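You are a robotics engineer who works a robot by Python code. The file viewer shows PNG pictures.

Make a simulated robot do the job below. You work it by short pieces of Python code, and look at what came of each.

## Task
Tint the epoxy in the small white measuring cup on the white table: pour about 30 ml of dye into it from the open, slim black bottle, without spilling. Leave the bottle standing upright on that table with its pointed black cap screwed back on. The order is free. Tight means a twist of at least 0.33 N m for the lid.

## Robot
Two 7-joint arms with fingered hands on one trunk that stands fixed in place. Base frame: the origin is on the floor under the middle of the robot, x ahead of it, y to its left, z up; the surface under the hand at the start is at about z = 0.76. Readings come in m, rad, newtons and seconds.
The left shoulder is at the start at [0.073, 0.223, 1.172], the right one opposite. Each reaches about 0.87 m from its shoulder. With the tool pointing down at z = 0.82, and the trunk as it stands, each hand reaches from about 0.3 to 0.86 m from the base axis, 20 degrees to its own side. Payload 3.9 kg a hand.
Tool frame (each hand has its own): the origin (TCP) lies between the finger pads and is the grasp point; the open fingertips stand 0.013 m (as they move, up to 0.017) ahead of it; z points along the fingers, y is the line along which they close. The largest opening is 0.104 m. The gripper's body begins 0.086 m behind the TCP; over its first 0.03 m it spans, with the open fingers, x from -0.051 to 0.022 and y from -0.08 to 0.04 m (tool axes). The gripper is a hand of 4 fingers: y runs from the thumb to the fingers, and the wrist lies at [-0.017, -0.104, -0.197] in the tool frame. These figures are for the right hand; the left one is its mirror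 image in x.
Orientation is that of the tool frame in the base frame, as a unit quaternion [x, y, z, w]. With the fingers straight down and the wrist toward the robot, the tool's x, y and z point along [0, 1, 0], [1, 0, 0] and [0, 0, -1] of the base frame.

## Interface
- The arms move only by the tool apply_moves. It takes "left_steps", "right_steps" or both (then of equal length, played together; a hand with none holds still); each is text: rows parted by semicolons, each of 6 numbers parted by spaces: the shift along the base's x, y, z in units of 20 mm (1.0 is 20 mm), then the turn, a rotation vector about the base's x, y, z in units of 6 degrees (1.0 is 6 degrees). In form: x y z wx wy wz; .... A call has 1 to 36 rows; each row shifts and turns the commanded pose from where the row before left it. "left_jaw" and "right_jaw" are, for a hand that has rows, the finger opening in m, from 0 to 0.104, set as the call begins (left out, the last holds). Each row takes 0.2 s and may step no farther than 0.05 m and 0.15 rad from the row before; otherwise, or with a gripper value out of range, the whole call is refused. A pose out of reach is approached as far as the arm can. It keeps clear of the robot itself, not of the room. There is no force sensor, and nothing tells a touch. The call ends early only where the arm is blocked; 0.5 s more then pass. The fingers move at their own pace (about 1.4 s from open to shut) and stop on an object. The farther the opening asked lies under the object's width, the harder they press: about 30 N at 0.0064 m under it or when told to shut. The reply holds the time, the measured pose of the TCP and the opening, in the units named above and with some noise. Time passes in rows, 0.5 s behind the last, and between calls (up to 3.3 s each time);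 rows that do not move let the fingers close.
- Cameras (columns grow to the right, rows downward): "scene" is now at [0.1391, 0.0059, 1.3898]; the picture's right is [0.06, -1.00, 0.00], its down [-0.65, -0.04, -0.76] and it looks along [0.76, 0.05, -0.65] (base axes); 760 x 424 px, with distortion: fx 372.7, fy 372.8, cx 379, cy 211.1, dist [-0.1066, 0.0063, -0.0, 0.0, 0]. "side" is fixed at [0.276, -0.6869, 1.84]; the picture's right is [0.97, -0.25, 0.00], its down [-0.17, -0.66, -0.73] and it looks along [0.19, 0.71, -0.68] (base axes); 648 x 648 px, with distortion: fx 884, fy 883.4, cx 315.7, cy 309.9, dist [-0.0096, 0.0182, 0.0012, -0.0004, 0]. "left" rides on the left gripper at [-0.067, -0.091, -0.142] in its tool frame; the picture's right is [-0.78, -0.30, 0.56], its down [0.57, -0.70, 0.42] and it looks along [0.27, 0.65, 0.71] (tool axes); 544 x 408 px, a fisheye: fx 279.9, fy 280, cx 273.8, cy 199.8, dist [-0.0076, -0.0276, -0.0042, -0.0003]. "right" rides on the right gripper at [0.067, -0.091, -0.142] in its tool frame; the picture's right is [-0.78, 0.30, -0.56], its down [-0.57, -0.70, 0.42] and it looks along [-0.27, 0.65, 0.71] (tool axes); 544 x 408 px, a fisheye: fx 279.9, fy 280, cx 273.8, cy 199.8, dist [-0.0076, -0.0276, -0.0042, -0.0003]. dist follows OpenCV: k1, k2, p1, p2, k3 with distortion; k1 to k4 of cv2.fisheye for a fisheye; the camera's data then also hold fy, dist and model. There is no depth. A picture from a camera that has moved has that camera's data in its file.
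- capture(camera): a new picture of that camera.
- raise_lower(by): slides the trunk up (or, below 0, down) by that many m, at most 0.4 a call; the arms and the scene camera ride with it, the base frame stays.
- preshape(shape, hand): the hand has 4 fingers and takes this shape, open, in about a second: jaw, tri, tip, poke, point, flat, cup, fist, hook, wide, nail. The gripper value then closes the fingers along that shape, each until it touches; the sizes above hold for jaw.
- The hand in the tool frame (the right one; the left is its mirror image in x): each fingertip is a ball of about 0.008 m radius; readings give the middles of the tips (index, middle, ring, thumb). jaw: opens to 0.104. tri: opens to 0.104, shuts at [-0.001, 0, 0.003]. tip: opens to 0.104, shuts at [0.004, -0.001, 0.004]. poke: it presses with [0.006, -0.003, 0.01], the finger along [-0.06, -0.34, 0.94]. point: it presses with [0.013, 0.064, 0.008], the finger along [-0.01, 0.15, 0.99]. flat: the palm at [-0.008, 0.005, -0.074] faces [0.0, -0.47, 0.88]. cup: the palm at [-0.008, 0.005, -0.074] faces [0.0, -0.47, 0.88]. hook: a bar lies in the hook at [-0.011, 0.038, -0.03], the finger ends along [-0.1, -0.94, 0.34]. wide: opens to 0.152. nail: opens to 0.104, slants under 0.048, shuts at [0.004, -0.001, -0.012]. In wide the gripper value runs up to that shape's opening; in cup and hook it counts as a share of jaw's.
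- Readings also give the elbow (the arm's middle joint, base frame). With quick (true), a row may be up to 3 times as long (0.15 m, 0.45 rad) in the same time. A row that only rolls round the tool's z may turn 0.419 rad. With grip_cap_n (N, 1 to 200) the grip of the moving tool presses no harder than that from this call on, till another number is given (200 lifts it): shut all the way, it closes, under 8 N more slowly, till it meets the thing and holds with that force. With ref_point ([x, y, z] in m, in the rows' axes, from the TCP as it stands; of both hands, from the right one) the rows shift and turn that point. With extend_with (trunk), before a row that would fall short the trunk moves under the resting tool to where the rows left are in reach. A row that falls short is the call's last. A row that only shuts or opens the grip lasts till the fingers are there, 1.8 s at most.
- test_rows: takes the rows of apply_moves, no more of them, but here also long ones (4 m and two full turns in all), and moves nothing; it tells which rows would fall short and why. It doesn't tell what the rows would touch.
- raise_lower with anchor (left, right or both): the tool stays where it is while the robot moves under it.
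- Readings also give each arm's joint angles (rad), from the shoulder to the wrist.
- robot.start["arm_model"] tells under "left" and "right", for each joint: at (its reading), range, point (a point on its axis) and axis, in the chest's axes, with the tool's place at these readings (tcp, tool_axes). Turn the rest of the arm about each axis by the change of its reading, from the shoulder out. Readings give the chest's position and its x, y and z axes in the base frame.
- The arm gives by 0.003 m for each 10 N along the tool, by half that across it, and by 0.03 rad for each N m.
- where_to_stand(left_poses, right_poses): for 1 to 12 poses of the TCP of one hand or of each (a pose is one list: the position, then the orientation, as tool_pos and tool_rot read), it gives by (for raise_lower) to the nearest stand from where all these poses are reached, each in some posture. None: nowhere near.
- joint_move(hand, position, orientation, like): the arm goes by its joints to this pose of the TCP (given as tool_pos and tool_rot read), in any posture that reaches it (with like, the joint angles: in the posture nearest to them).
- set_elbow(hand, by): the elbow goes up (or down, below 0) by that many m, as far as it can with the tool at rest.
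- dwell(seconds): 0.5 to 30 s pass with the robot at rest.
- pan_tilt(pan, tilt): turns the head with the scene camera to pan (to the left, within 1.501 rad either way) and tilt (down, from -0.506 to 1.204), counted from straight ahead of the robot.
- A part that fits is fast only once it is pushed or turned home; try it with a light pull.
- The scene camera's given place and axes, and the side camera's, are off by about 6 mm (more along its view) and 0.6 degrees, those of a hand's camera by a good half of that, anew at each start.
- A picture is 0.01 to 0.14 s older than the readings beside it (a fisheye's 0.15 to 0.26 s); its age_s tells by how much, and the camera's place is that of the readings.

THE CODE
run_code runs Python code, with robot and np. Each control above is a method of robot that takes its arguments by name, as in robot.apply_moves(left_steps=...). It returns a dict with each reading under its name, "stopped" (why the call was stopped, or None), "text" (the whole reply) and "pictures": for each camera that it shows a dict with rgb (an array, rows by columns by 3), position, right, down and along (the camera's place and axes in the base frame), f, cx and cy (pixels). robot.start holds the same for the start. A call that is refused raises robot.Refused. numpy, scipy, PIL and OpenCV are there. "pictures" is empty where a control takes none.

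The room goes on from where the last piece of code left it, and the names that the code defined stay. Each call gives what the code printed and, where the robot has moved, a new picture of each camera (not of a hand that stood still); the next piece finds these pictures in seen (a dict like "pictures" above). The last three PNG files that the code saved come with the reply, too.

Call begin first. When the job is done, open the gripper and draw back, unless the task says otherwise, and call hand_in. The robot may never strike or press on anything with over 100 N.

Request:
begin()

```text
The code runs in /workdir/runs/start0.
clock: 0.0
left_tool_pos: [0.4215, 0.4523, 1.1685]
left_tool_rot: [0.707, 0.707, 0.0, 0.0]
left_width: 0.1038
left_shape: jaw
left_fingertips: [[-0.0122, 0.0586, 0.0021], [0.011, 0.0593, 0.0048], [0.035, 0.0606, -0.0001], [-0.0002, -0.0599, 0.0006]]
left_joint angles: [0.143, 1.134, 0.731, 2.185, 1.325, -1.934, 0.342]
left_elbow: [0.121, 0.4917, 1.0739]
right_tool_pos: [0.602, 0.0659, 1.1018]
right_tool_rot: [0.707, 0.707, 0.0, 0.0]
right_width: 0.1036
right_shape: jaw
right_fingertips: [[0.0121, 0.0587, 0.0033], [-0.0117, 0.0597, 0.0034], [-0.0349, 0.0593, 0.0005], [-0.0001, -0.0597, 0.0014]]
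right_joint angles: [1.676, 0.618, -1.133, 1.37, -1.995, 1.485, -2.056]
right_elbow: [0.373, -0.267, 1.2572]
trunk travel left (down, up): [-0.625, 0.315]
chest position: [-0.0002, 0.0004, 1.1727]
chest axes: [[1.0, -0.0004, -0.0002], [0.0004, 1.0, -0.0002], [0.0002, 0.0002, 1.0]]
head pan, tilt: [0.065, 0.709]
at 0 s; pictures: scene, right, left, side
```

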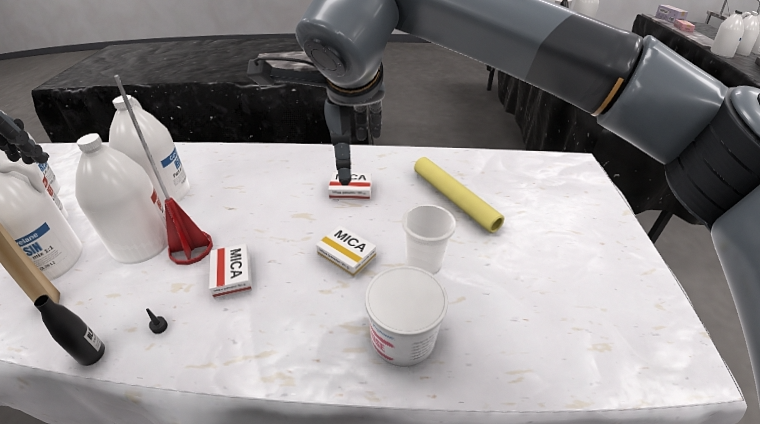

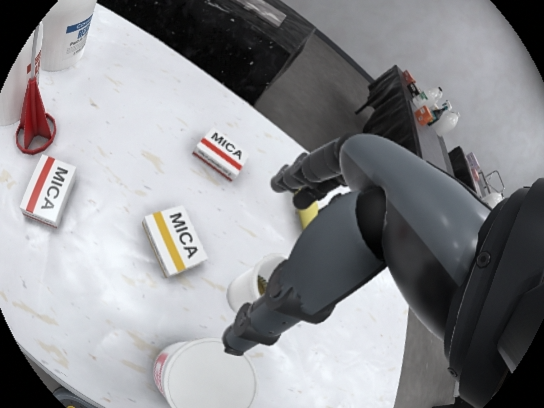

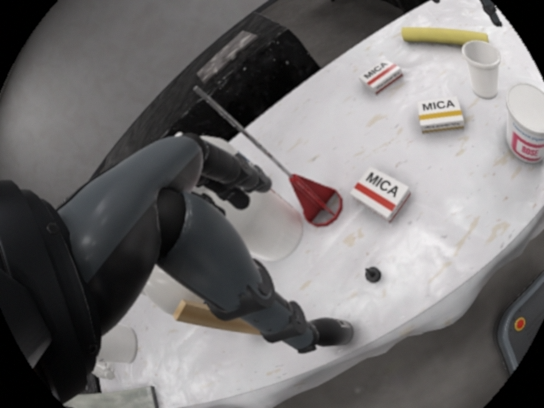

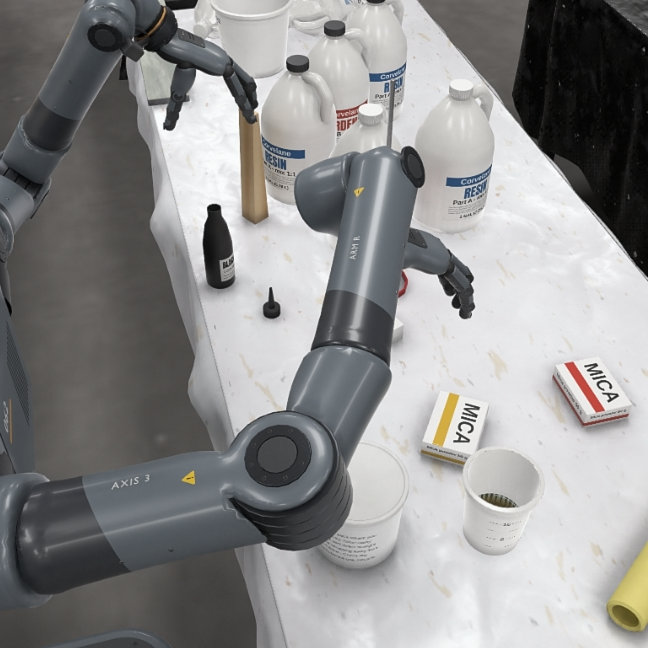

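```python
import numpy as np, cv2, json
from PIL import Image
from scipy.spatial.transform import Rotation as Rot
S=robot.start
print(S.keys())
for k,v in S['pictures'].items():
    print(k,{a:(b if a!='rgb' else b.shape) for a,b in v.items()})
print(json.dumps(S['arm_model'],default=lambda x:np.array(x).tolist()))
print(S['text'])
def crop(p,box,sc,name):
    im=Image.fromarray(p['rgb']).crop(box)
    im=im.resize((int(im.width*sc),int(im.height*sc)),Image.BICUBIC)
    im.save(name)
crop(S['pictures']['side'],(170,170,330,340),6,'a.png')
crop(S['pictures']['side'],(420,420,580,580),6,'b.png')
crop(S['pictures']['scene'],(0,240,220,390),5,'c.png')
```

```text
dict_keys(['stopped', 'text', 'clock', 'left_tool_pos', 'left_tool_rot', 'left_width', 'left_shape', 'left_fingertips', 'left_joint angles', 'left_elbow', 'right_tool_pos', 'right_tool_rot', 'right_width', 'right_shape', 'right_fingertips', 'right_joint angles', 'right_elbow', 'trunk travel left (down, up)', 'chest position', 'chest axes', 'head pan, tilt', 'pictures', 'arm_model'])
scene {'position': array([0.1391, 0.0059, 1.3898]), 'right': array([ 6.38e-02, -9.98e-01,  1.00e-04]), 'down': array([-0.6501, -0.0417, -0.7587]), 'along': array([ 0.7572,  0.0483, -0.6514]), 'f': 372.7, 'cx': 379.0, 'cy': 211.1, 'fy': 372.8, 'dist': array([-0.1066,  0.0063, -0.    ,  0.    ,  0.    ]), 'model': 'radial', 'age_s': 0.034, 'rgb': (424, 760, 3)}
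right {'position': array([0.511 , 0.1327, 1.2427]), 'right': array([ 0.2954, -0.7752,  0.5583]), 'down': array([-0.7008, -0.573 , -0.4248]), 'along': array([ 0.6492, -0.2657, -0.7126]), 'f': 279.9, 'cx': 273.8, 'cy': 199.8, 'fy': 280.0, 'dist': array([-0.0076, -0.0276, -0.0042, -0.0003]), 'model': 'fisheye', 'age_s': 0.177, 'rgb': (408, 544, 3)}
left {'position': array([0.3322, 0.3866, 1.3097]), 'right': array([-0.2978, -0.7751, -0.5574]), 'down': array([-0.7   ,  0.5742, -0.4246]), 'along': array([ 0.6491,  0.2638, -0.7135]), 'f': 279.9, 'cx': 273.8, 'cy': 199.8, 'fy': 280.0, 'dist': array([-0.0076, -0.0276, -0.0042, -0.0003]), 'model': 'fisheye', 'age_s': 0.233, 'rgb': (408, 544, 3)}
side {'position': array([ 0.276 , -0.6869,  1.84  ]), 'right': array([ 0.9671, -0.2543,  0.    ]), 'down': array([-0.1733, -0.6591, -0.7318]), 'along': array([ 0.1861,  0.7077, -0.6815]), 'f': 884.0, 'cx': 315.7, 'cy': 309.9, 'fy': 883.4, 'dist': array([-0.0096,  0.0182,  0.0012, -0.0004,  0.    ]), 'model': 'radial', 'age_s': 0.116, 'rgb': (648, 648, 3)}
{"left": {"at": [0.14382, 1.13377, 0.73059, 2.1848, 1.32505, -1.934, 0.34278], "range": [[-1.15192, 2.96706], [-0.40143, 2.56563], [-2.56563, 2.56563], [0.03491, 2.51327], [-2.86234, 2.86234], [-2.00713, 2.00713], [-3.00197, 3.00197]], "point": [[0.0698, 0.1534, 0.0001], [0.0727, 0.2228, 0.0003], [0.0811, 0.3012, -0.0358], [0.1205, 0.4917, -0.0992], [0.1876, 0.4838, -0.0086], [0.3174, 0.4688, 0.1925], [0.3506, 0.4688, 0.1485]], "axis": [[0.0001, -0.9553, -0.2957], [0.9896, -0.0424, 0.1371], [-0.0964, -0.904, 0.4165], [0.7396, -0.3451, -0.5779], [-0.489, 0.3146, -0.8136], [-0.2688, -0.9417, -0.2025], [-0.602, 0.0001, 0.7985]], "slides": [false, false, false, false, false, false, false], "tcp": [0.4219, 0.452, -0.0041], "tool_axes": [[0.0005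, 1.0, 0.0002], [1.0, -0.0005, 0.0002], [0.0002, 0.0002, -1.0]]}, "right": {"at": [1.67482, 0.61854, -1.13185, 1.36973, -1.99543, 1.48597, -2.0553], "range": [[-1.15192, 2.96706], [-0.40143, 2.56563], [-2.56563, 2.56563], [0.03491, 2.51327], [-2.86234, 2.86234], [-2.00713, 2.00713], [-3.00197, 3.00197]], "point": [[0.0698, -0.1537, 0.0001], [0.0902, -0.2165, 0.0217], [0.1722, -0.24, 0.0379], [0.3704, -0.2662, 0.0811], [0.4426, -0.1836, 0.1086], [0.4968, 0.0494, 0.1249], [0.5299, 0.0494, 0.0809]], "axis": [[-0.0001, -0.9554, 0.2954], [0.104, -0.2938, -0.9502], [0.9445, -0.2701, 0.1869], [-0.2265, -0.1237, 0.9661], [0.4217, 0.8817, 0.2118], [-0.7066, 0.4659, -0.5325], [0.6019, 0.0001, -0.7986]], "slides": [false, false, false, false, false, false, false], "tcp": [0.6013, 0.0662, -0.0717], "tool_axes": [[0.0, 1.0, 0.0001], [1.0, 0.0, 0.0001], [0.0001, 0.0001, -1.0]]}}
clock: 0.0
left_tool_pos: [0.4215, 0.4523, 1.1685]
left_tool_rot: [0.707, 0.707, 0.0, 0.0]
left_width: 0.1038
left_shape: jaw
left_fingertips: [[-0.0122, 0.0586, 0.0021], [0.011, 0.0593, 0.0048], [0.035, 0.0606, -0.0001], [-0.0002, -0.0599, 0.0006]]
left_joint angles: [0.143, 1.134, 0.731, 2.185, 1.325, -1.934, 0.342]
left_elbow: [0.121, 0.4917, 1.0739]
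right_tool_pos: [0.602, 0.0659, 1.1018]
right_tool_rot: [0.707, 0.707, 0.0, 0.0]
right_width: 0.1036
right_shape: jaw
right_fingertips: [[0.0121, 0.0587, 0.0033], [-0.0117, 0.0597, 0.0034], [-0.0349, 0.0593, 0.0005], [-0.0001, -0.0597, 0.0014]]
right_joint angles: [1.676, 0.618, -1.133, 1.37, -1.995, 1.485, -2.056]
right_elbow: [0.373, -0.267, 1.2572]
trunk travel left (down, up): [-0.625, 0.315]
chest position: [-0.0002, 0.0004, 1.1727]
chest axes: [[1.0, -0.0004, -0.0002], [0.0004, 1.0, -0.0002], [0.0002, 0.0002, 1.0]]
head pan, tilt: [0.065, 0.709]
at 0 s; pictures: a.png, b.png, c.png
```

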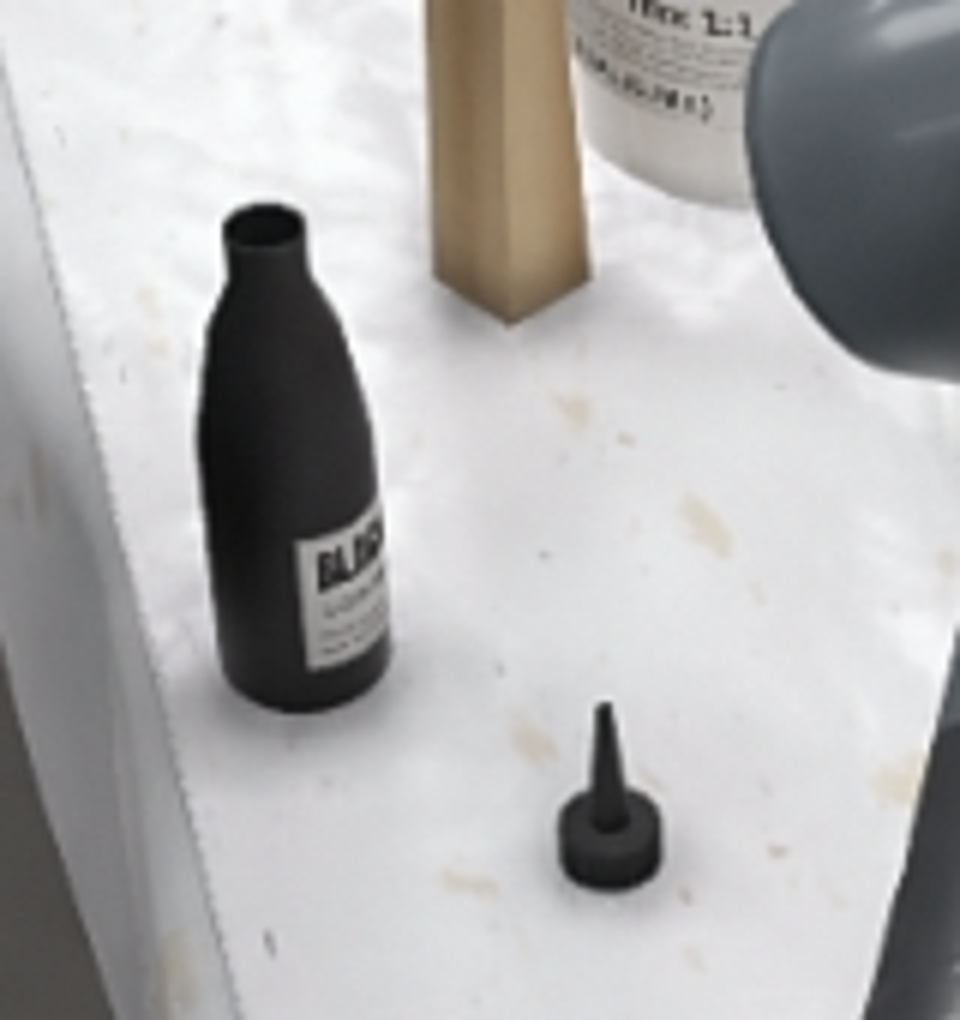

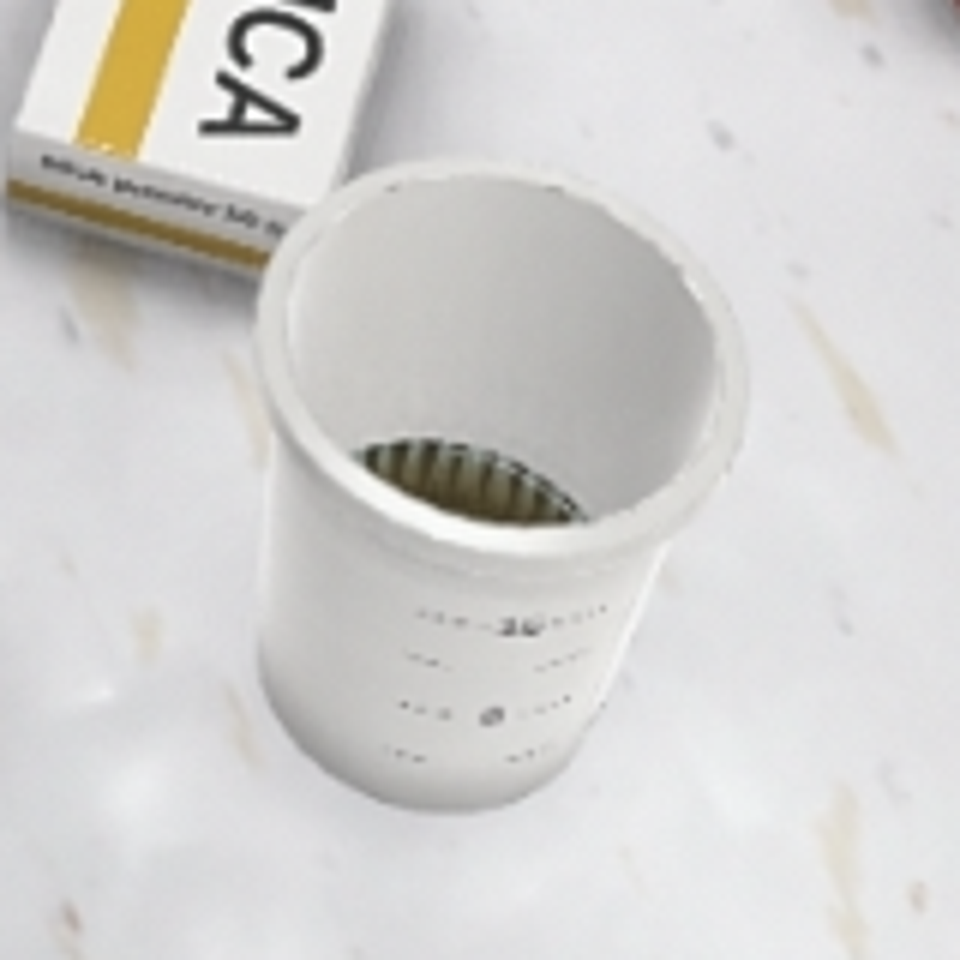

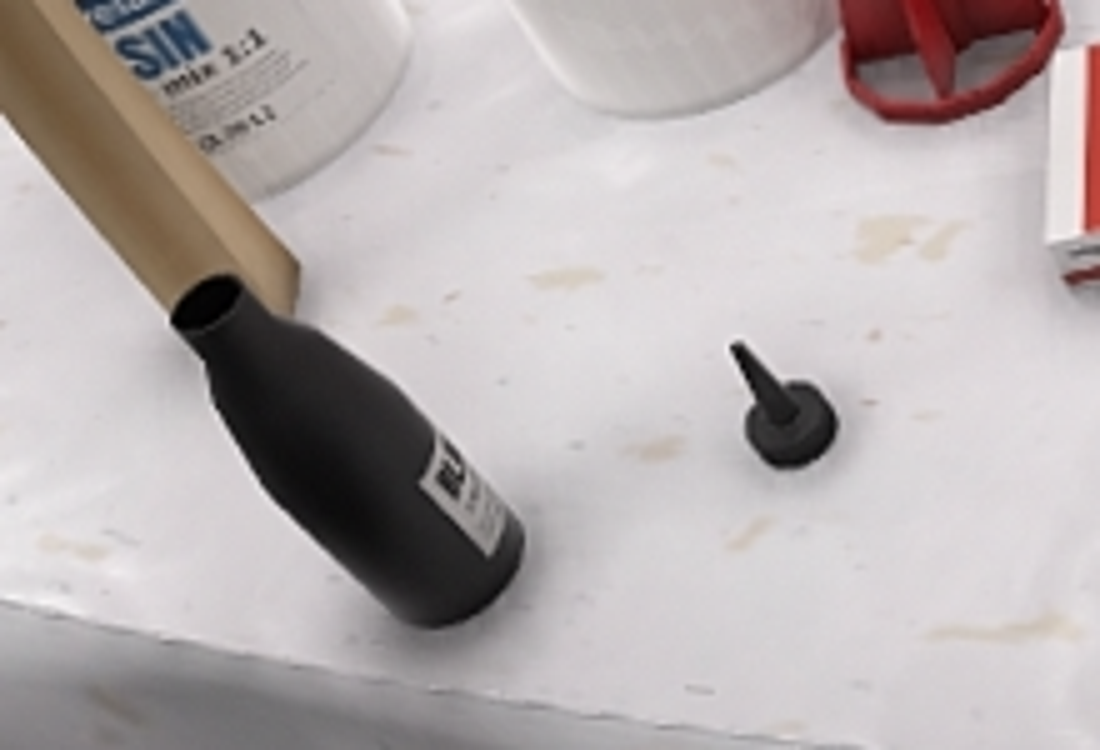

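```python
def KD(p):
    K=np.array([[p['f'],0,p['cx']],[0,p['fy'],p['cy']],[0,0,1.]])
    return K,np.array(p['dist'],float)
def RC(p):
    return np.array([p['right'],p['down'],p['along']],float)
def ray(p,uv):
    K,D=KD(p); pts=np.array(uv,float).reshape(-1,1,2)
    if p['model']=='fisheye':
        x=(pts[:,0,0]-p['cx'])/p['f']; y=(pts[:,0,1]-p['cy'])/p['fy']
        td=np.hypot(x,y); th=td.copy()
        for i in range(20):
            th=td/(1+D[0]*th**2+D[1]*th**4+D[2]*th**6+D[3]*th**8)
        s=np.sin(th)/np.maximum(td,1e-9)
        d=np.stack([x*s,y*s,np.cos(th)],1)
    else:
        n=cv2.undistortPointsIter(pts,K,D,None,None,(3,50,1e-9))[:,0]
        d=np.c_[n,np.ones(len(n))]
    d=d@RC(p); d/=np.linalg.norm(d,axis=1)[:,None]
    return d[0] if np.ndim(uv)==1 else d
def proj(p,X):
    X1=np.array(X,float).reshape(-1,3)
    c=(X1-p['position'])@RC(p).T
    K,D=KD(p)
    if p['model']=='fisheye':
        r=np.hypot(c[:,0],c[:,1]); th=np.arctan2(r,c[:,2])
        td=th*(1+D[0]*th**2+D[1]*th**4+D[2]*th**6+D[3]*th**8)
        uv=np.stack([p['cx']+p['f']*td*c[:,0]/np.maximum(r,1e-9),p['cy']+p['fy']*td*c[:,1]/np.maximum(r,1e-9)],1)
    else:
        uv=cv2.projectPoints(c.reshape(-1,1,3),np.zeros(3),np.zeros(3),K,D)[0][:,0]
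    return uv[0] if np.ndim(X)==1 else uv
def onz(p,uv,z):
    d=ray(p,uv); o=np.array(p['position'])
    if d.ndim==1: return o+d*(z-o[2])/d[2]
    return o+d*((z-o[2])/d[:,2])[:,None]
def tri(*obs):
    A=np.zeros((3,3));b=np.zeros(3);L=[]
    for p,uv in obs:
        d=ray(p,uv);o=np.array(p['position']);M=np.eye(3)-np.outer(d,d);A+=M;b+=M@o;L.append((M,o))
    X=np.linalg.solve(A,b)
    return X,[round(float(np.linalg.norm(M@(X-o))),4) for M,o in L]
np.set_printoptions(precision=4,suppress=True,linewidth=150)
P0=S['pictures']
def c2(box,sc,uv): return (box[0]+(uv[0]+.5)/sc-.5, box[1]+(uv[1]+.5)/sc-.5)
sd=lambda uv:c2((170,170),6,uv); sc_=lambda uv:c2((0,240),5,uv)
print('mouth',tri((P0['side'],sd((264,225))),(P0['scene'],sc_((207,303)))))
print('captip',tri((P0['side'],sd((603,706))),(P0['scene'],sc_((737,345)))))
print('captop',tri((P0['side'],sd((610,820))),(P0['scene'],sc_((786,413)))))
print('wood corner', onz(P0['side'],sd((511,324)),.76),onz(P0['side'],sd((434,277)),.76),onz(P0['side'],sd((591,279)),.76),onz(P0['scene'],sc_((300,265)),.76))
print('cup',tri((P0['side'],c2((420,420),6,(503,358))),(P0['scene'],(429.5,223)),(P0['left'],(481,54))))
print('tub',tri((P0['side'],(358,483)),(P0['scene'],(406,299)),(P0['left'],(528,108))))
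crop(P0['scene'],(300,150,520,380),4.5,'a.png')
crop(P0['left'],(150,150,420,400),4,'b.png')
crop(P0['side'],(130,0,520,260),3,'c.png')
```

```text
mouth (array([0.4244, 0.5865, 0.9129]), [0.0048, 0.0048])
captip (array([0.4979, 0.4695, 0.8068]), [0.0047, 0.0047])
captop (array([0.4988, 0.4705, 0.7594]), [0.0043, 0.0043])
wood corner [0.5174 0.7113 0.76  ] [0.4976 0.7434 0.76  ] [0.5486 0.7288 0.76  ] [0.5459 0.7485 0.76  ]
cup (array([ 0.7028, -0.0632,  0.8755]), [0.0064, 0.003, 0.0037])
tub (array([ 0.5195, -0.0156,  0.8671]), [0.0093, 0.0012, 0.0082])
at 0 s; pictures: a.png, b.png, c.png
```

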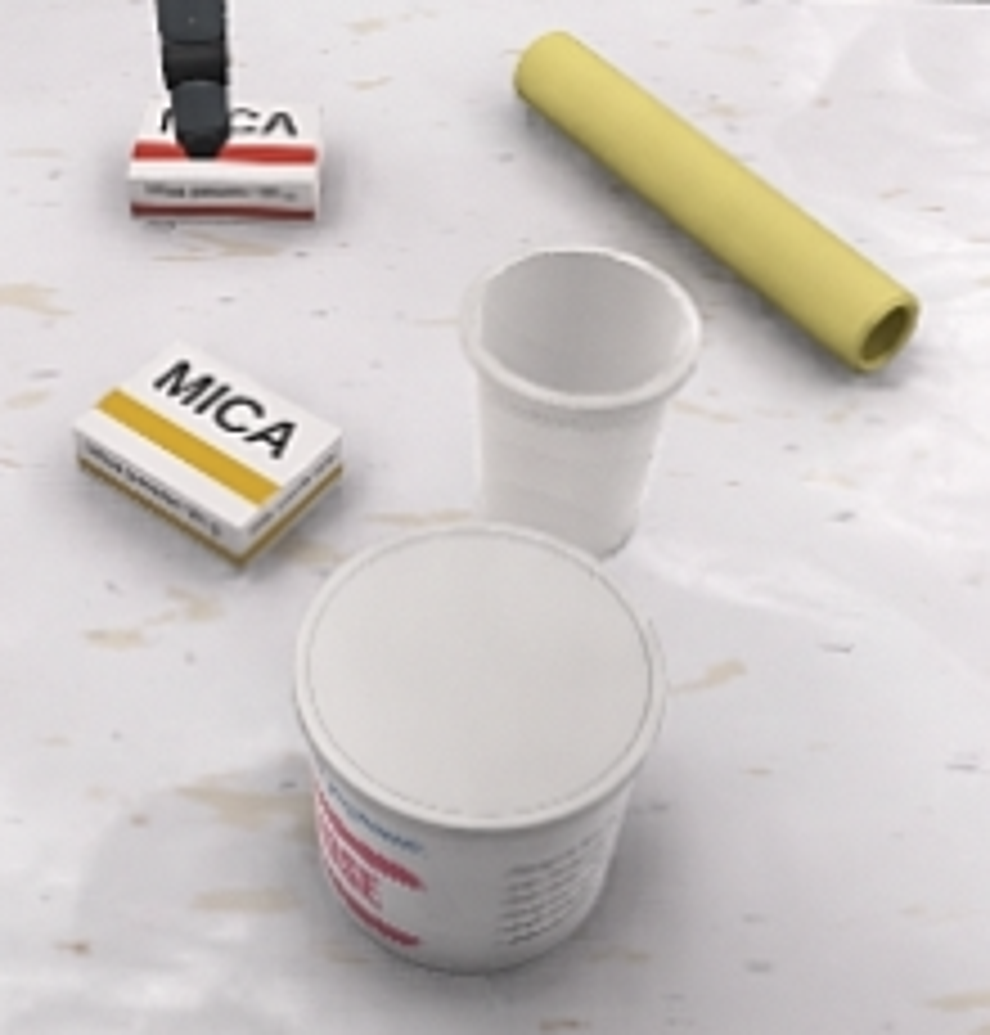

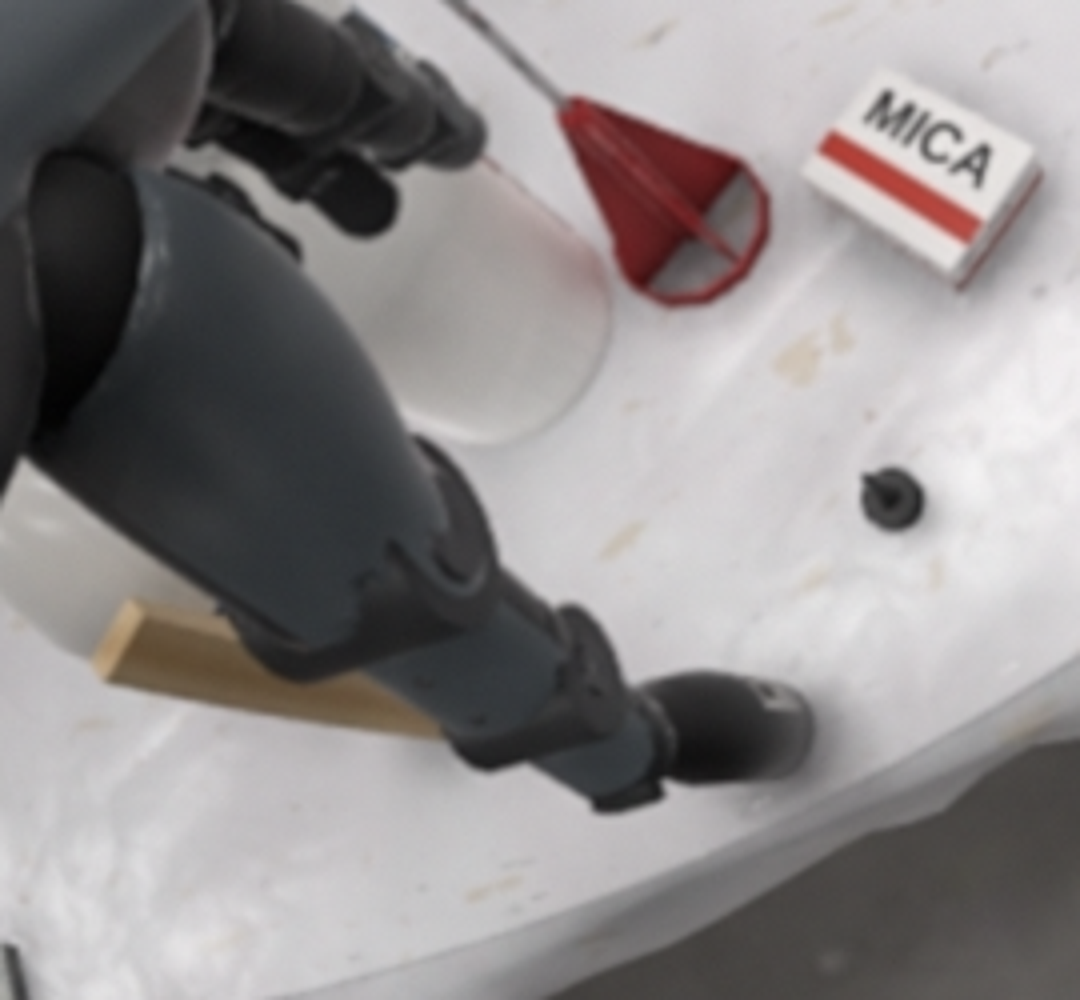

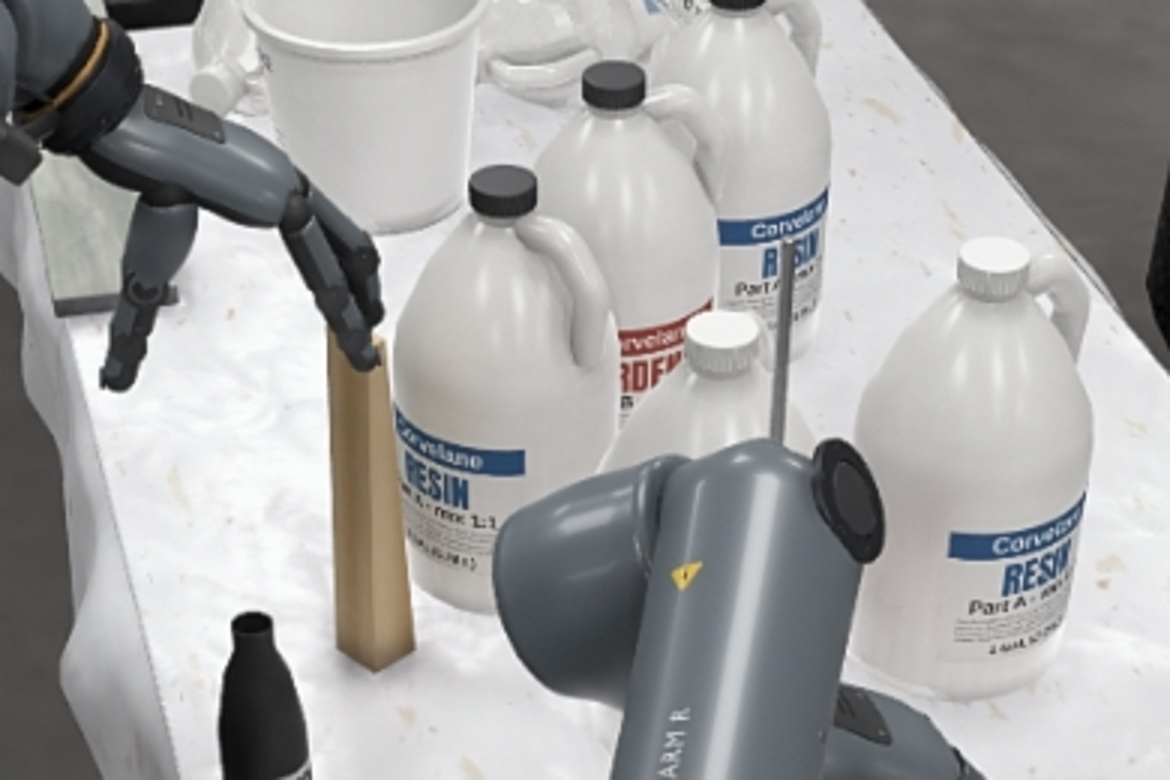

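```python
import time, os
print(os.cpu_count(), cv2.__version__)
AM=S['arm_model']
def fk(hand,q,chest=np.array([0,0,1.1727]),all=False):
    m=AM[hand]; T=np.eye(4); pts=[]; axs=[]
    for i in range(7):
        a=np.array(m['axis'][i],float); a/=np.linalg.norm(a); p=np.array(m['point'][i])
        pts.append(T[:3,:3]@p+T[:3,3]+chest); axs.append(T[:3,:3]@a)
        R=Rot.from_rotvec(a*(q[i]-m['at'][i])).as_matrix()
        M=np.eye(4);M[:3,:3]=R;M[:3,3]=p-R@p
        T=T@M
    pos=T[:3,:3]@np.array(m['tcp'])+T[:3,3]+chest
    R=T[:3,:3]@np.array(m['tool_axes']).T
    return (pos,R,np.array(pts),np.array(axs)) if all else (pos,R)
R0=np.array([[0,1,0],[1,0,0],[0,0,-1.]]).T
CMD={'left':[np.array([0.4217,0.4524,1.1686]),R0.copy()],'right':[np.array([0.6014,0.0663,1.1013]),R0.copy()]}
LAST=dict(S); DB=[]
def upd(r):
    LAST.update({k:v for k,v in r.items()})
    return r
def meas(h,r=None):
    r=r or LAST
    return np.array(r[h+'_tool_pos']),Rot.from_quat(r[h+'_tool_rot']).as_matrix()
def snap(cam,keep=True):
    r=robot.capture(camera=cam); upd(r)
    p=r['pictures'][cam]; p['cam']=cam; p['r']={k:v for k,v in r.items() if k not in('pictures','text')}
    if keep: DB.append(p); p['id']=len(DB)-1
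    return p
r=robot.capture(camera='scene'); print(r['text'])
r=upd(robot.pan_tilt(pan=0.75,tilt=0.8)); print(r['text'])
p=snap('scene'); crop(p,(0,0,760,424),2,'a.png')
```

```text
2 4.12.0
taken
clock: 1.5
left_tool_pos: [0.4213, 0.4525, 1.1685]
left_tool_rot: [0.707, 0.707, 0.0, 0.0]
left_width: 0.1038
left_shape: jaw
left_fingertips: [[-0.0122, 0.0586, 0.0021], [0.011, 0.0593, 0.0048], [0.035, 0.0606, -0.0001], [-0.0002, -0.0599, 0.0006]]
left_joint angles: [0.143, 1.134, 0.731, 2.185, 1.325, -1.934, 0.342]
left_elbow: [0.121, 0.4917, 1.0739]
right_tool_pos: [0.6019, 0.0662, 1.1018]
right_tool_rot: [0.707, 0.707, 0.0, 0.0]
right_width: 0.1036
right_shape: jaw
right_fingertips: [[0.0121, 0.0587, 0.0033], [-0.0117, 0.0597, 0.0034], [-0.0349, 0.0593, 0.0005], [-0.0001, -0.0597, 0.0014]]
right_joint angles: [1.676, 0.618, -1.133, 1.37, -1.995, 1.485, -2.056]
right_elbow: [0.373, -0.267, 1.2572]
trunk travel left (down, up): [-0.625, 0.315]
chest position: [-0.0002, 0.0004, 1.1727]
chest axes: [[1.0, 0.0001, -0.0002], [-0.0001, 1.0, -0.0002], [0.0002, 0.0002, 1.0]]
head pan, tilt: [0.75, 0.798]
at 1 s; pictures: scene, side, a.png
```

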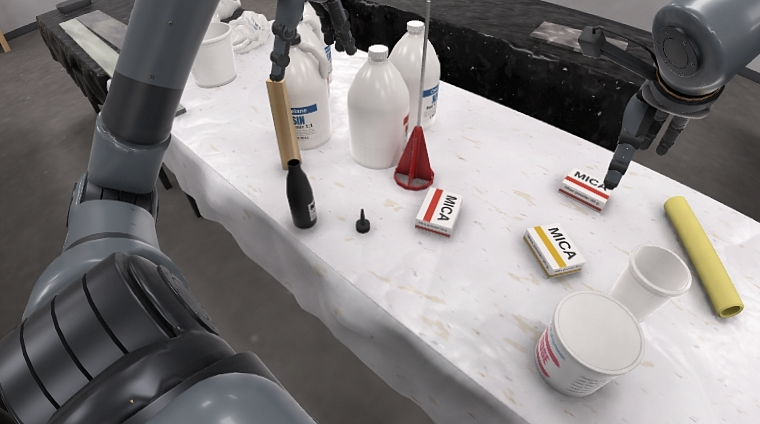

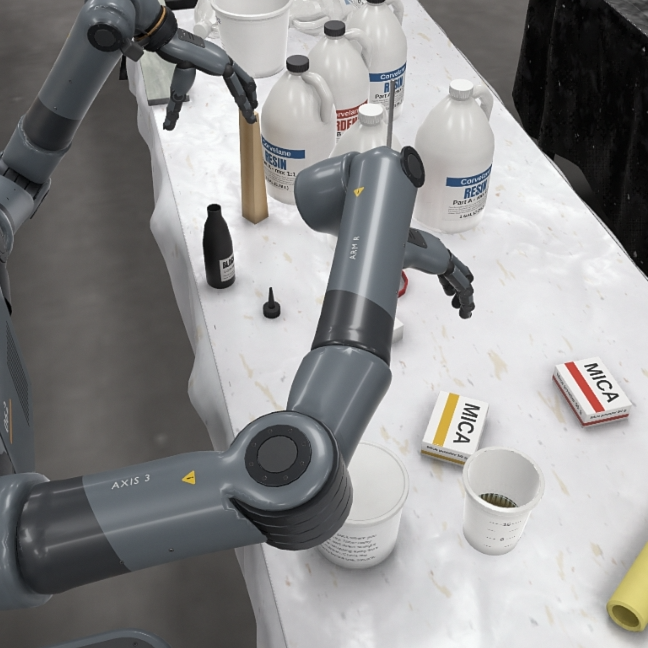

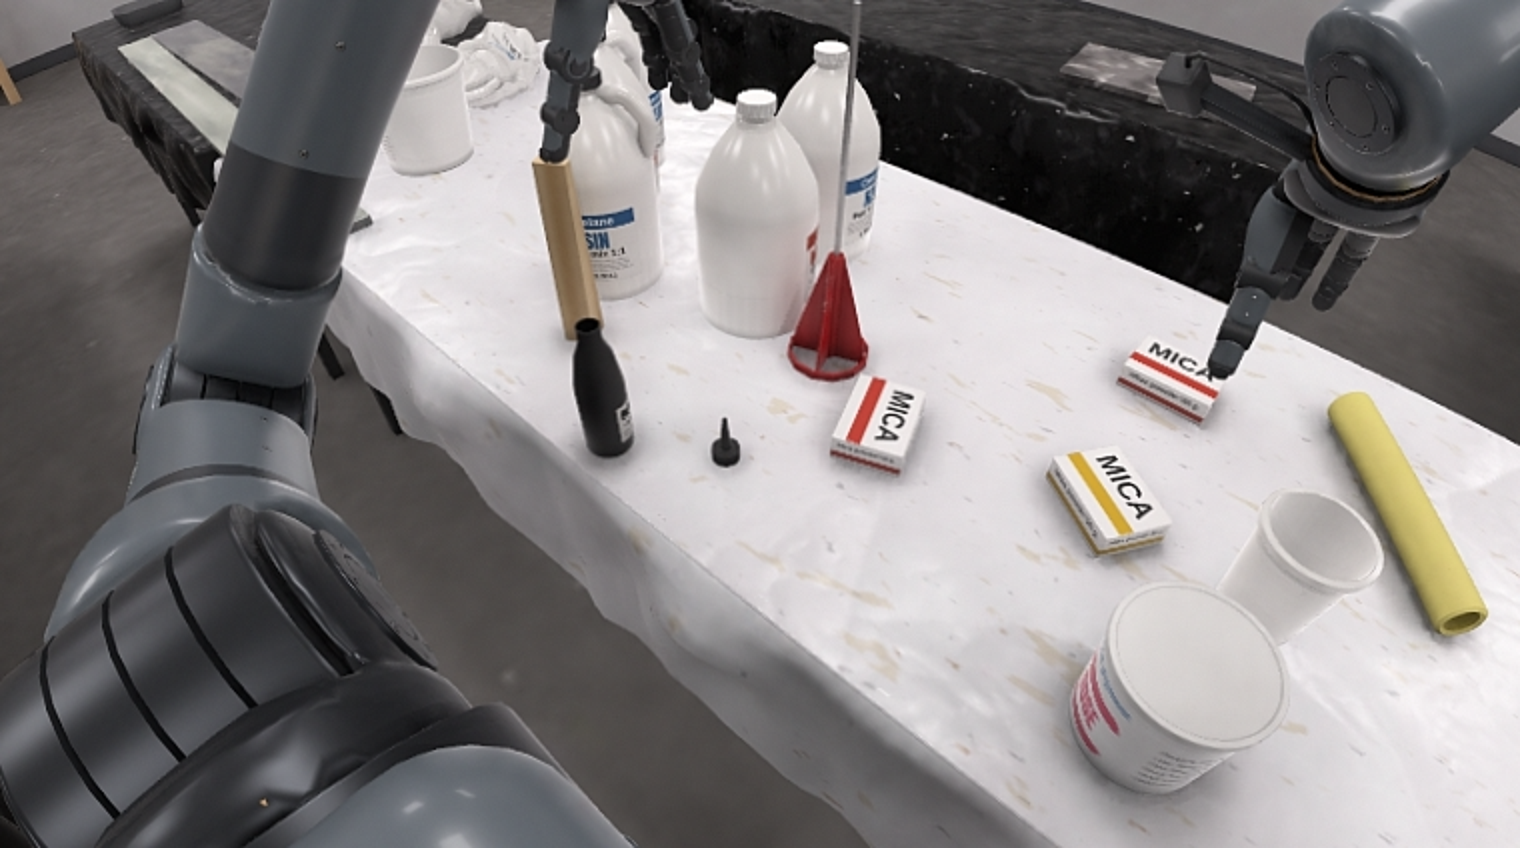

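```python
def Rz(d): return Rot.from_euler('z',d,degrees=True).as_matrix()
def Ry(d): return Rot.from_euler('y',d,degrees=True).as_matrix()
def Rx(d): return Rot.from_euler('x',d,degrees=True).as_matrix()
def Rax(a,d): a=np.array(a,float); return Rot.from_rotvec(a/np.linalg.norm(a)*np.radians(d)).as_matrix()
def rv(R): return Rot.from_matrix(R).as_rotvec()
def path(p0,Ra,p1,Rb,v=0.025,w=0.09,n=None,ref=None,ease=True):
    ref=np.zeros(3) if ref is None else np.array(ref)
    p0=np.array(p0,float);p1=np.array(p1,float)
    d=rv(Rb@Ra.T); a=p0+Ra@ref; b=p1+Rb@ref
    k=1.5 if ease else 1
    if n is None: n=int(max(1,np.ceil(k*max(np.linalg.norm(p1-p0)/v,np.linalg.norm(d)/w))))
    out=[]
    for i in range(1,n+1):
        s=i/n
        if ease: s=s*s*(3-2*s)
        R=Rot.from_rotvec(d*s).as_matrix()@Ra
        out.append((a+(b-a)*s-R@ref,R))
    return out
def rows(start,poses):
    p,R=start; T=[]
    for p1,R1 in poses:
        T.append(' '.join('%.5f'%x for x in np.r_[(p1-p)/0.02,rv(R1@R.T)/np.radians(6)])); p,R=p1,R1
    return '; '.join(T)
def show(h):
    p,R=meas(h); e=p-CMD[h][0]; er=rv(R@CMD[h][1].T)
    print(h,'pos',p,'err mm',np.round(e*1000,1),'rot err',np.round(er,4),'w',LAST[h+'_width'],'q',LAST[h+'_joint angles'],'elb',LAST[h+'_elbow'],'chest z',LAST['chest position'][2],'t',LAST['clock'])
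def play(left=None,right=None,verbose=True,**kw):
    n=max(len(left or []),len(right or []))
    if left and right:
        left=left+[left[-1]]*(n-len(left)); right=right+[right[-1]]*(n-len(right))
    for i in range(0,n,36):
        a=dict(kw)
        if left: a['left_steps']=rows(CMD['left'],left[i:i+36])
        if right: a['right_steps']=rows(CMD['right'],right[i:i+36])
        r=upd(robot.apply_moves(**a))
        for h,P in(('left',left),('right',right)):
            if P:
                CMD[h]=[P[i:i+36][-1][0].copy(),P[i:i+36][-1][1].copy()]
        if r['stopped']:
            print('STOPPED',r['stopped']); print(r['text'])
            for h,P in(('left',left),('right',right)):
                if P: CMD[h]=list(meas(h))
            raise RuntimeError('stopped')
    if verbose:
        for h,P in(('left',left),('right',right)):
            if P: show(h)
    return r
def go(h,p=None,R=None,jaw=None,v=0.025,w=0.09,n=None,ref=None,ease=True,verbose=True,**kw):
    p=CMD[h][0] if p is None else np.array(p,float); R=CMD[h][1] if R is None else R
    P=path(*CMD[h],p,R,v,w,n,ref,ease)
    if jaw is not None: kw[h+'_jaw']=jaw
    return play(**{h:P},verbose=verbose,**kw)
def test(h,poses,start=None):
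    r=robot.test_rows(**{h+'_steps':rows(start or CMD[h],poses)})
    print(r['text'].split('clock')[0]); return r
upd(robot.pan_tilt(pan=0.3,tilt=0.85))
snap('right');snap('left');snap('side');snap('scene')
r=go('right',[0.58,-0.12,1.08]); print(r['text']); print(r['pictures'].keys())
snap('right')
```

```text
right pos [ 0.5791 -0.1196  1.077 ] err mm [-0.9  0.4 -3. ] rot err [0. 0. 0.] w 0.1036 q [1.438, 1.204, -1.065, 1.792, -1.883, 1.349, -2.206] elb [0.2905, -0.4213, 1.2428] chest z 1.1727 t 5.4
clock: 5.4
left_tool_pos: [0.4217, 0.4523, 1.1683]
left_tool_rot: [0.707, 0.707, 0.0, 0.0]
left_width: 0.1038
left_shape: jaw
left_fingertips: [[-0.0122, 0.0586, 0.0021], [0.011, 0.0593, 0.0048], [0.035, 0.0606, -0.0001], [-0.0002, -0.0599, 0.0006]]
left_joint angles: [0.145, 1.134, 0.73, 2.183, 1.325, -1.934, 0.342]
left_elbow: [0.121, 0.4917, 1.0739]
right_tool_pos: [0.5791, -0.1196, 1.077]
right_tool_rot: [0.707, 0.707, 0.0, 0.0]
right_width: 0.1036
right_shape: jaw
right_fingertips: [[0.0121, 0.0587, 0.0033], [-0.0117, 0.0597, 0.0034], [-0.0346, 0.0596, -0.0005], [-0.0001, -0.0597, 0.0014]]
right_joint angles: [1.438, 1.204, -1.065, 1.792, -1.883, 1.349, -2.206]
right_elbow: [0.2905, -0.4213, 1.2428]
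right joints allow a turn about the tool's z of: [5.76, -0.524]
trunk travel left (down, up): [-0.625, 0.315]
chest position: [-0.0002, 0.0002, 1.1727]
chest axes: [[1.0, 0.0, -0.0001], [0.0, 1.0, 0.0], [0.0001, 0.0, 1.0]]
head pan, tilt: [0.302, 0.852]
dict_keys([])
at 5 s; pictures: scene, right, side
```

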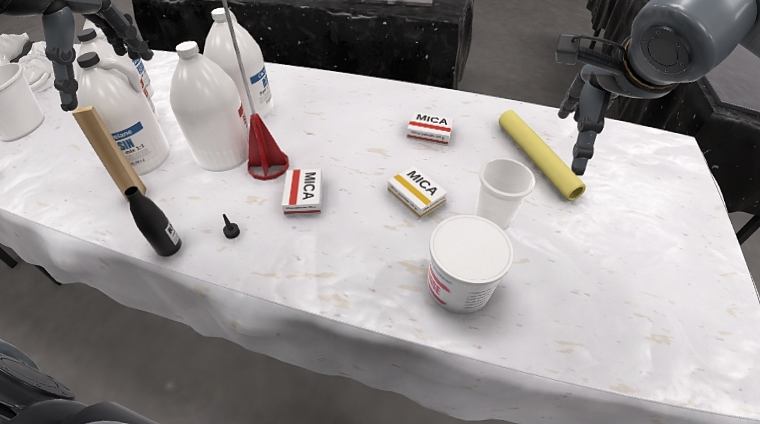

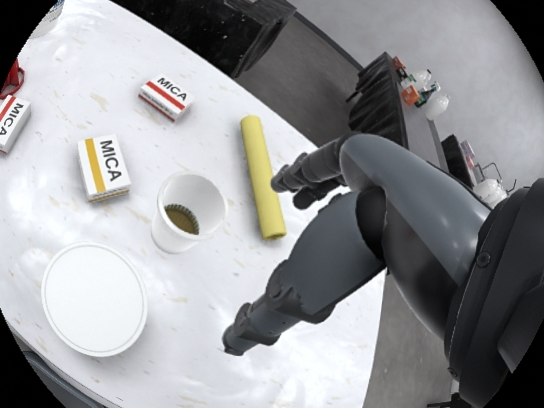

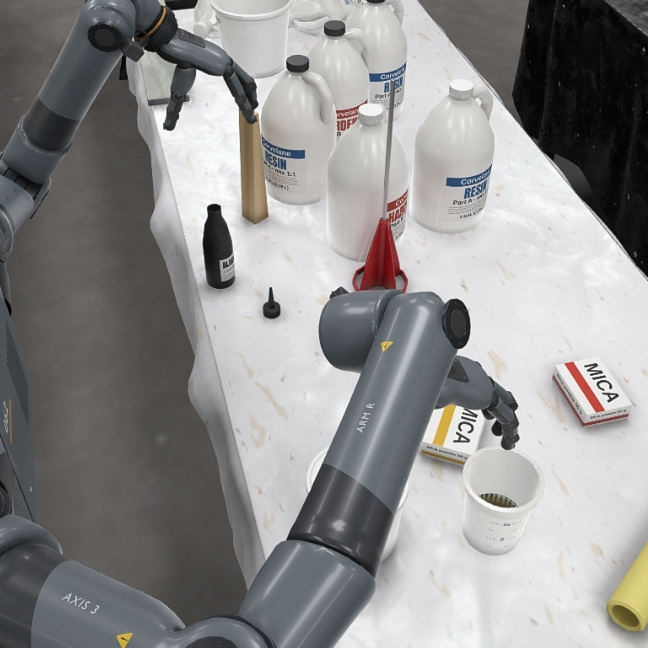

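```python
def tile(ps,name,cols=3,sc=1):
    ims=[p['rgb'] if isinstance(p,dict) else p for p in ps]
    h=max(i.shape[0] for i in ims);w=max(i.shape[1] for i in ims)
    rws=(len(ims)+cols-1)//cols
    o=np.zeros((rws*h,cols*w,3),np.uint8)
    for k,i in enumerate(ims): o[k//cols*h:k//cols*h+i.shape[0],k%cols*w:k%cols*w+i.shape[1]]=i
    if sc!=1: o=cv2.resize(o,None,fx=sc,fy=sc,interpolation=cv2.INTER_CUBIC)
    Image.fromarray(o).save(name)
V=[]
for pos,R in [([0.60,-0.12,1.0],R0),([0.66,-0.15,1.0],Rz(-20)@R0),([0.68,-0.05,1.0],Rz(25)@R0),([0.58,0.05,1.0],Rz(40)@R0),([0.50,0.10,1.0],Rz(40)@R0),([0.48,-0.05,1.0],Rz(10)@R0)]:
    go('right',pos,R); robot.dwell(seconds=0.5); V.append(snap('right')); show('right')
tile(V,'a.png')
```

```text
right pos [ 0.5987 -0.1206  0.9996] err mm [-1.3 -0.6 -0.4] rot err [0. 0. 0.] w 0.1036 q [1.333, 1.143, -1.138, 1.758, -2.012, 1.223, -2.162] elb [0.2993, -0.4199, 1.2113] chest z 1.1727 t 6.9
right pos [ 0.5987 -0.1206  0.9996] err mm [-1.3 -0.6 -0.4] rot err [0. 0. 0.] w 0.1036 q [1.333, 1.143, -1.138, 1.758, -2.012, 1.223, -2.162] elb [0.2993, -0.4199, 1.2113] chest z 1.1727 t 6.9
right pos [ 0.6612 -0.1498  0.9974] err mm [ 1.2  0.2 -2.6] rot err [0.0044 0.0007 0.0009] w 0.1036 q [1.391, 1.0, -1.169, 1.487, -2.101, 1.356, -1.974] elb [0.3257, -0.3844, 1.2086] chest z 1.1727 t 9.0
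right pos [ 0.6612 -0.1498  0.9974] err mm [ 1.2  0.2 -2.6] rot err [0.0044 0.0007 0.0009] w 0.1036 q [1.391, 1.0, -1.169, 1.487, -2.101, 1.356, -1.974] elb [0.3257, -0.3844, 1.2086] chest z 1.1727 t 9.0
right pos [ 0.6804 -0.05    0.9992] err mm [ 0.4  0.  -0.8] rot err [ 0.0017 -0.0011  0.0012] w 0.1036 q [1.346, 0.831, -1.103, 1.265, -1.806, 1.028, -2.848] elb [0.3483, -0.3529, 1.1827] chest z 1.1727 t 12.6
right pos [ 0.6804 -0.05    0.9992] err mm [ 0.4  0.  -0.8] rot err [ 0.0017 -0.0011  0.0012] w 0.1036 q [1.346, 0.831, -1.103, 1.265, -1.806, 1.028, -2.848] elb [0.3483, -0.3529, 1.1827] chest z 1.1727 t 12.6
right pos [0.5799 0.0493 0.9995] err mm [-0.1 -0.7 -0.5] rot err [0.     0.     0.0035] w 0.1036 q [1.368, 0.78, -1.124, 1.536, -1.826, 1.047, -2.779] elb [0.357, -0.3314, 1.1814] chest z 1.1727 t 15.3
right pos [0.5799 0.0493 0.9995] err mm [-0.1 -0.7 -0.5] rot err [0.     0.     0.0035] w 0.1036 q [1.368, 0.78, -1.124, 1.536, -1.826, 1.047, -2.779] elb [0.357, -0.3314, 1.1814] chest z 1.1727 t 15.3
right pos [0.502  0.1004 0.9992] err mm [ 2.   0.4 -0.8] rot err [-0.0008 -0.0018  0.0009] w 0.1036 q [1.426, 0.724, -1.155, 1.738, -1.944, 1.126, -2.477] elb [0.3623, -0.3157, 1.1903] chest z 1.1727 t 17.4
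right pos [0.502  0.1004 0.9992] err mm [ 2.   0.4 -0.8] rot err [-0.0008 -0.0018  0.0009] w 0.1036 q [1.426, 0.724, -1.155, 1.738, -1.944, 1.126, -2.477] elb [0.3623, -0.3157, 1.1903] chest z 1.1727 t 17.4
right pos [ 0.4813 -0.0485  0.9993] err mm [ 1.3  1.5 -0.7] rot err [-0.001  -0.0043 -0.0004] w 0.1036 q [1.353, 1.138, -1.119, 2.126, -2.044, 1.325, -1.977] elb [0.3032, -0.4173, 1.2153] chest z 1.1727 t 20.4
right pos [ 0.4813 -0.0485  0.9993] err mm [ 1.3  1.5 -0.7] rot err [-0.001  -0.0043 -0.0004] w 0.1036 q [1.353, 1.138, -1.119, 2.126, -2.044, 1.325, -1.977] elb [0.3032, -0.4173, 1.2153] chest z 1.1727 t 20.4
at 21 s; pictures: scene, right, side, a.png
```

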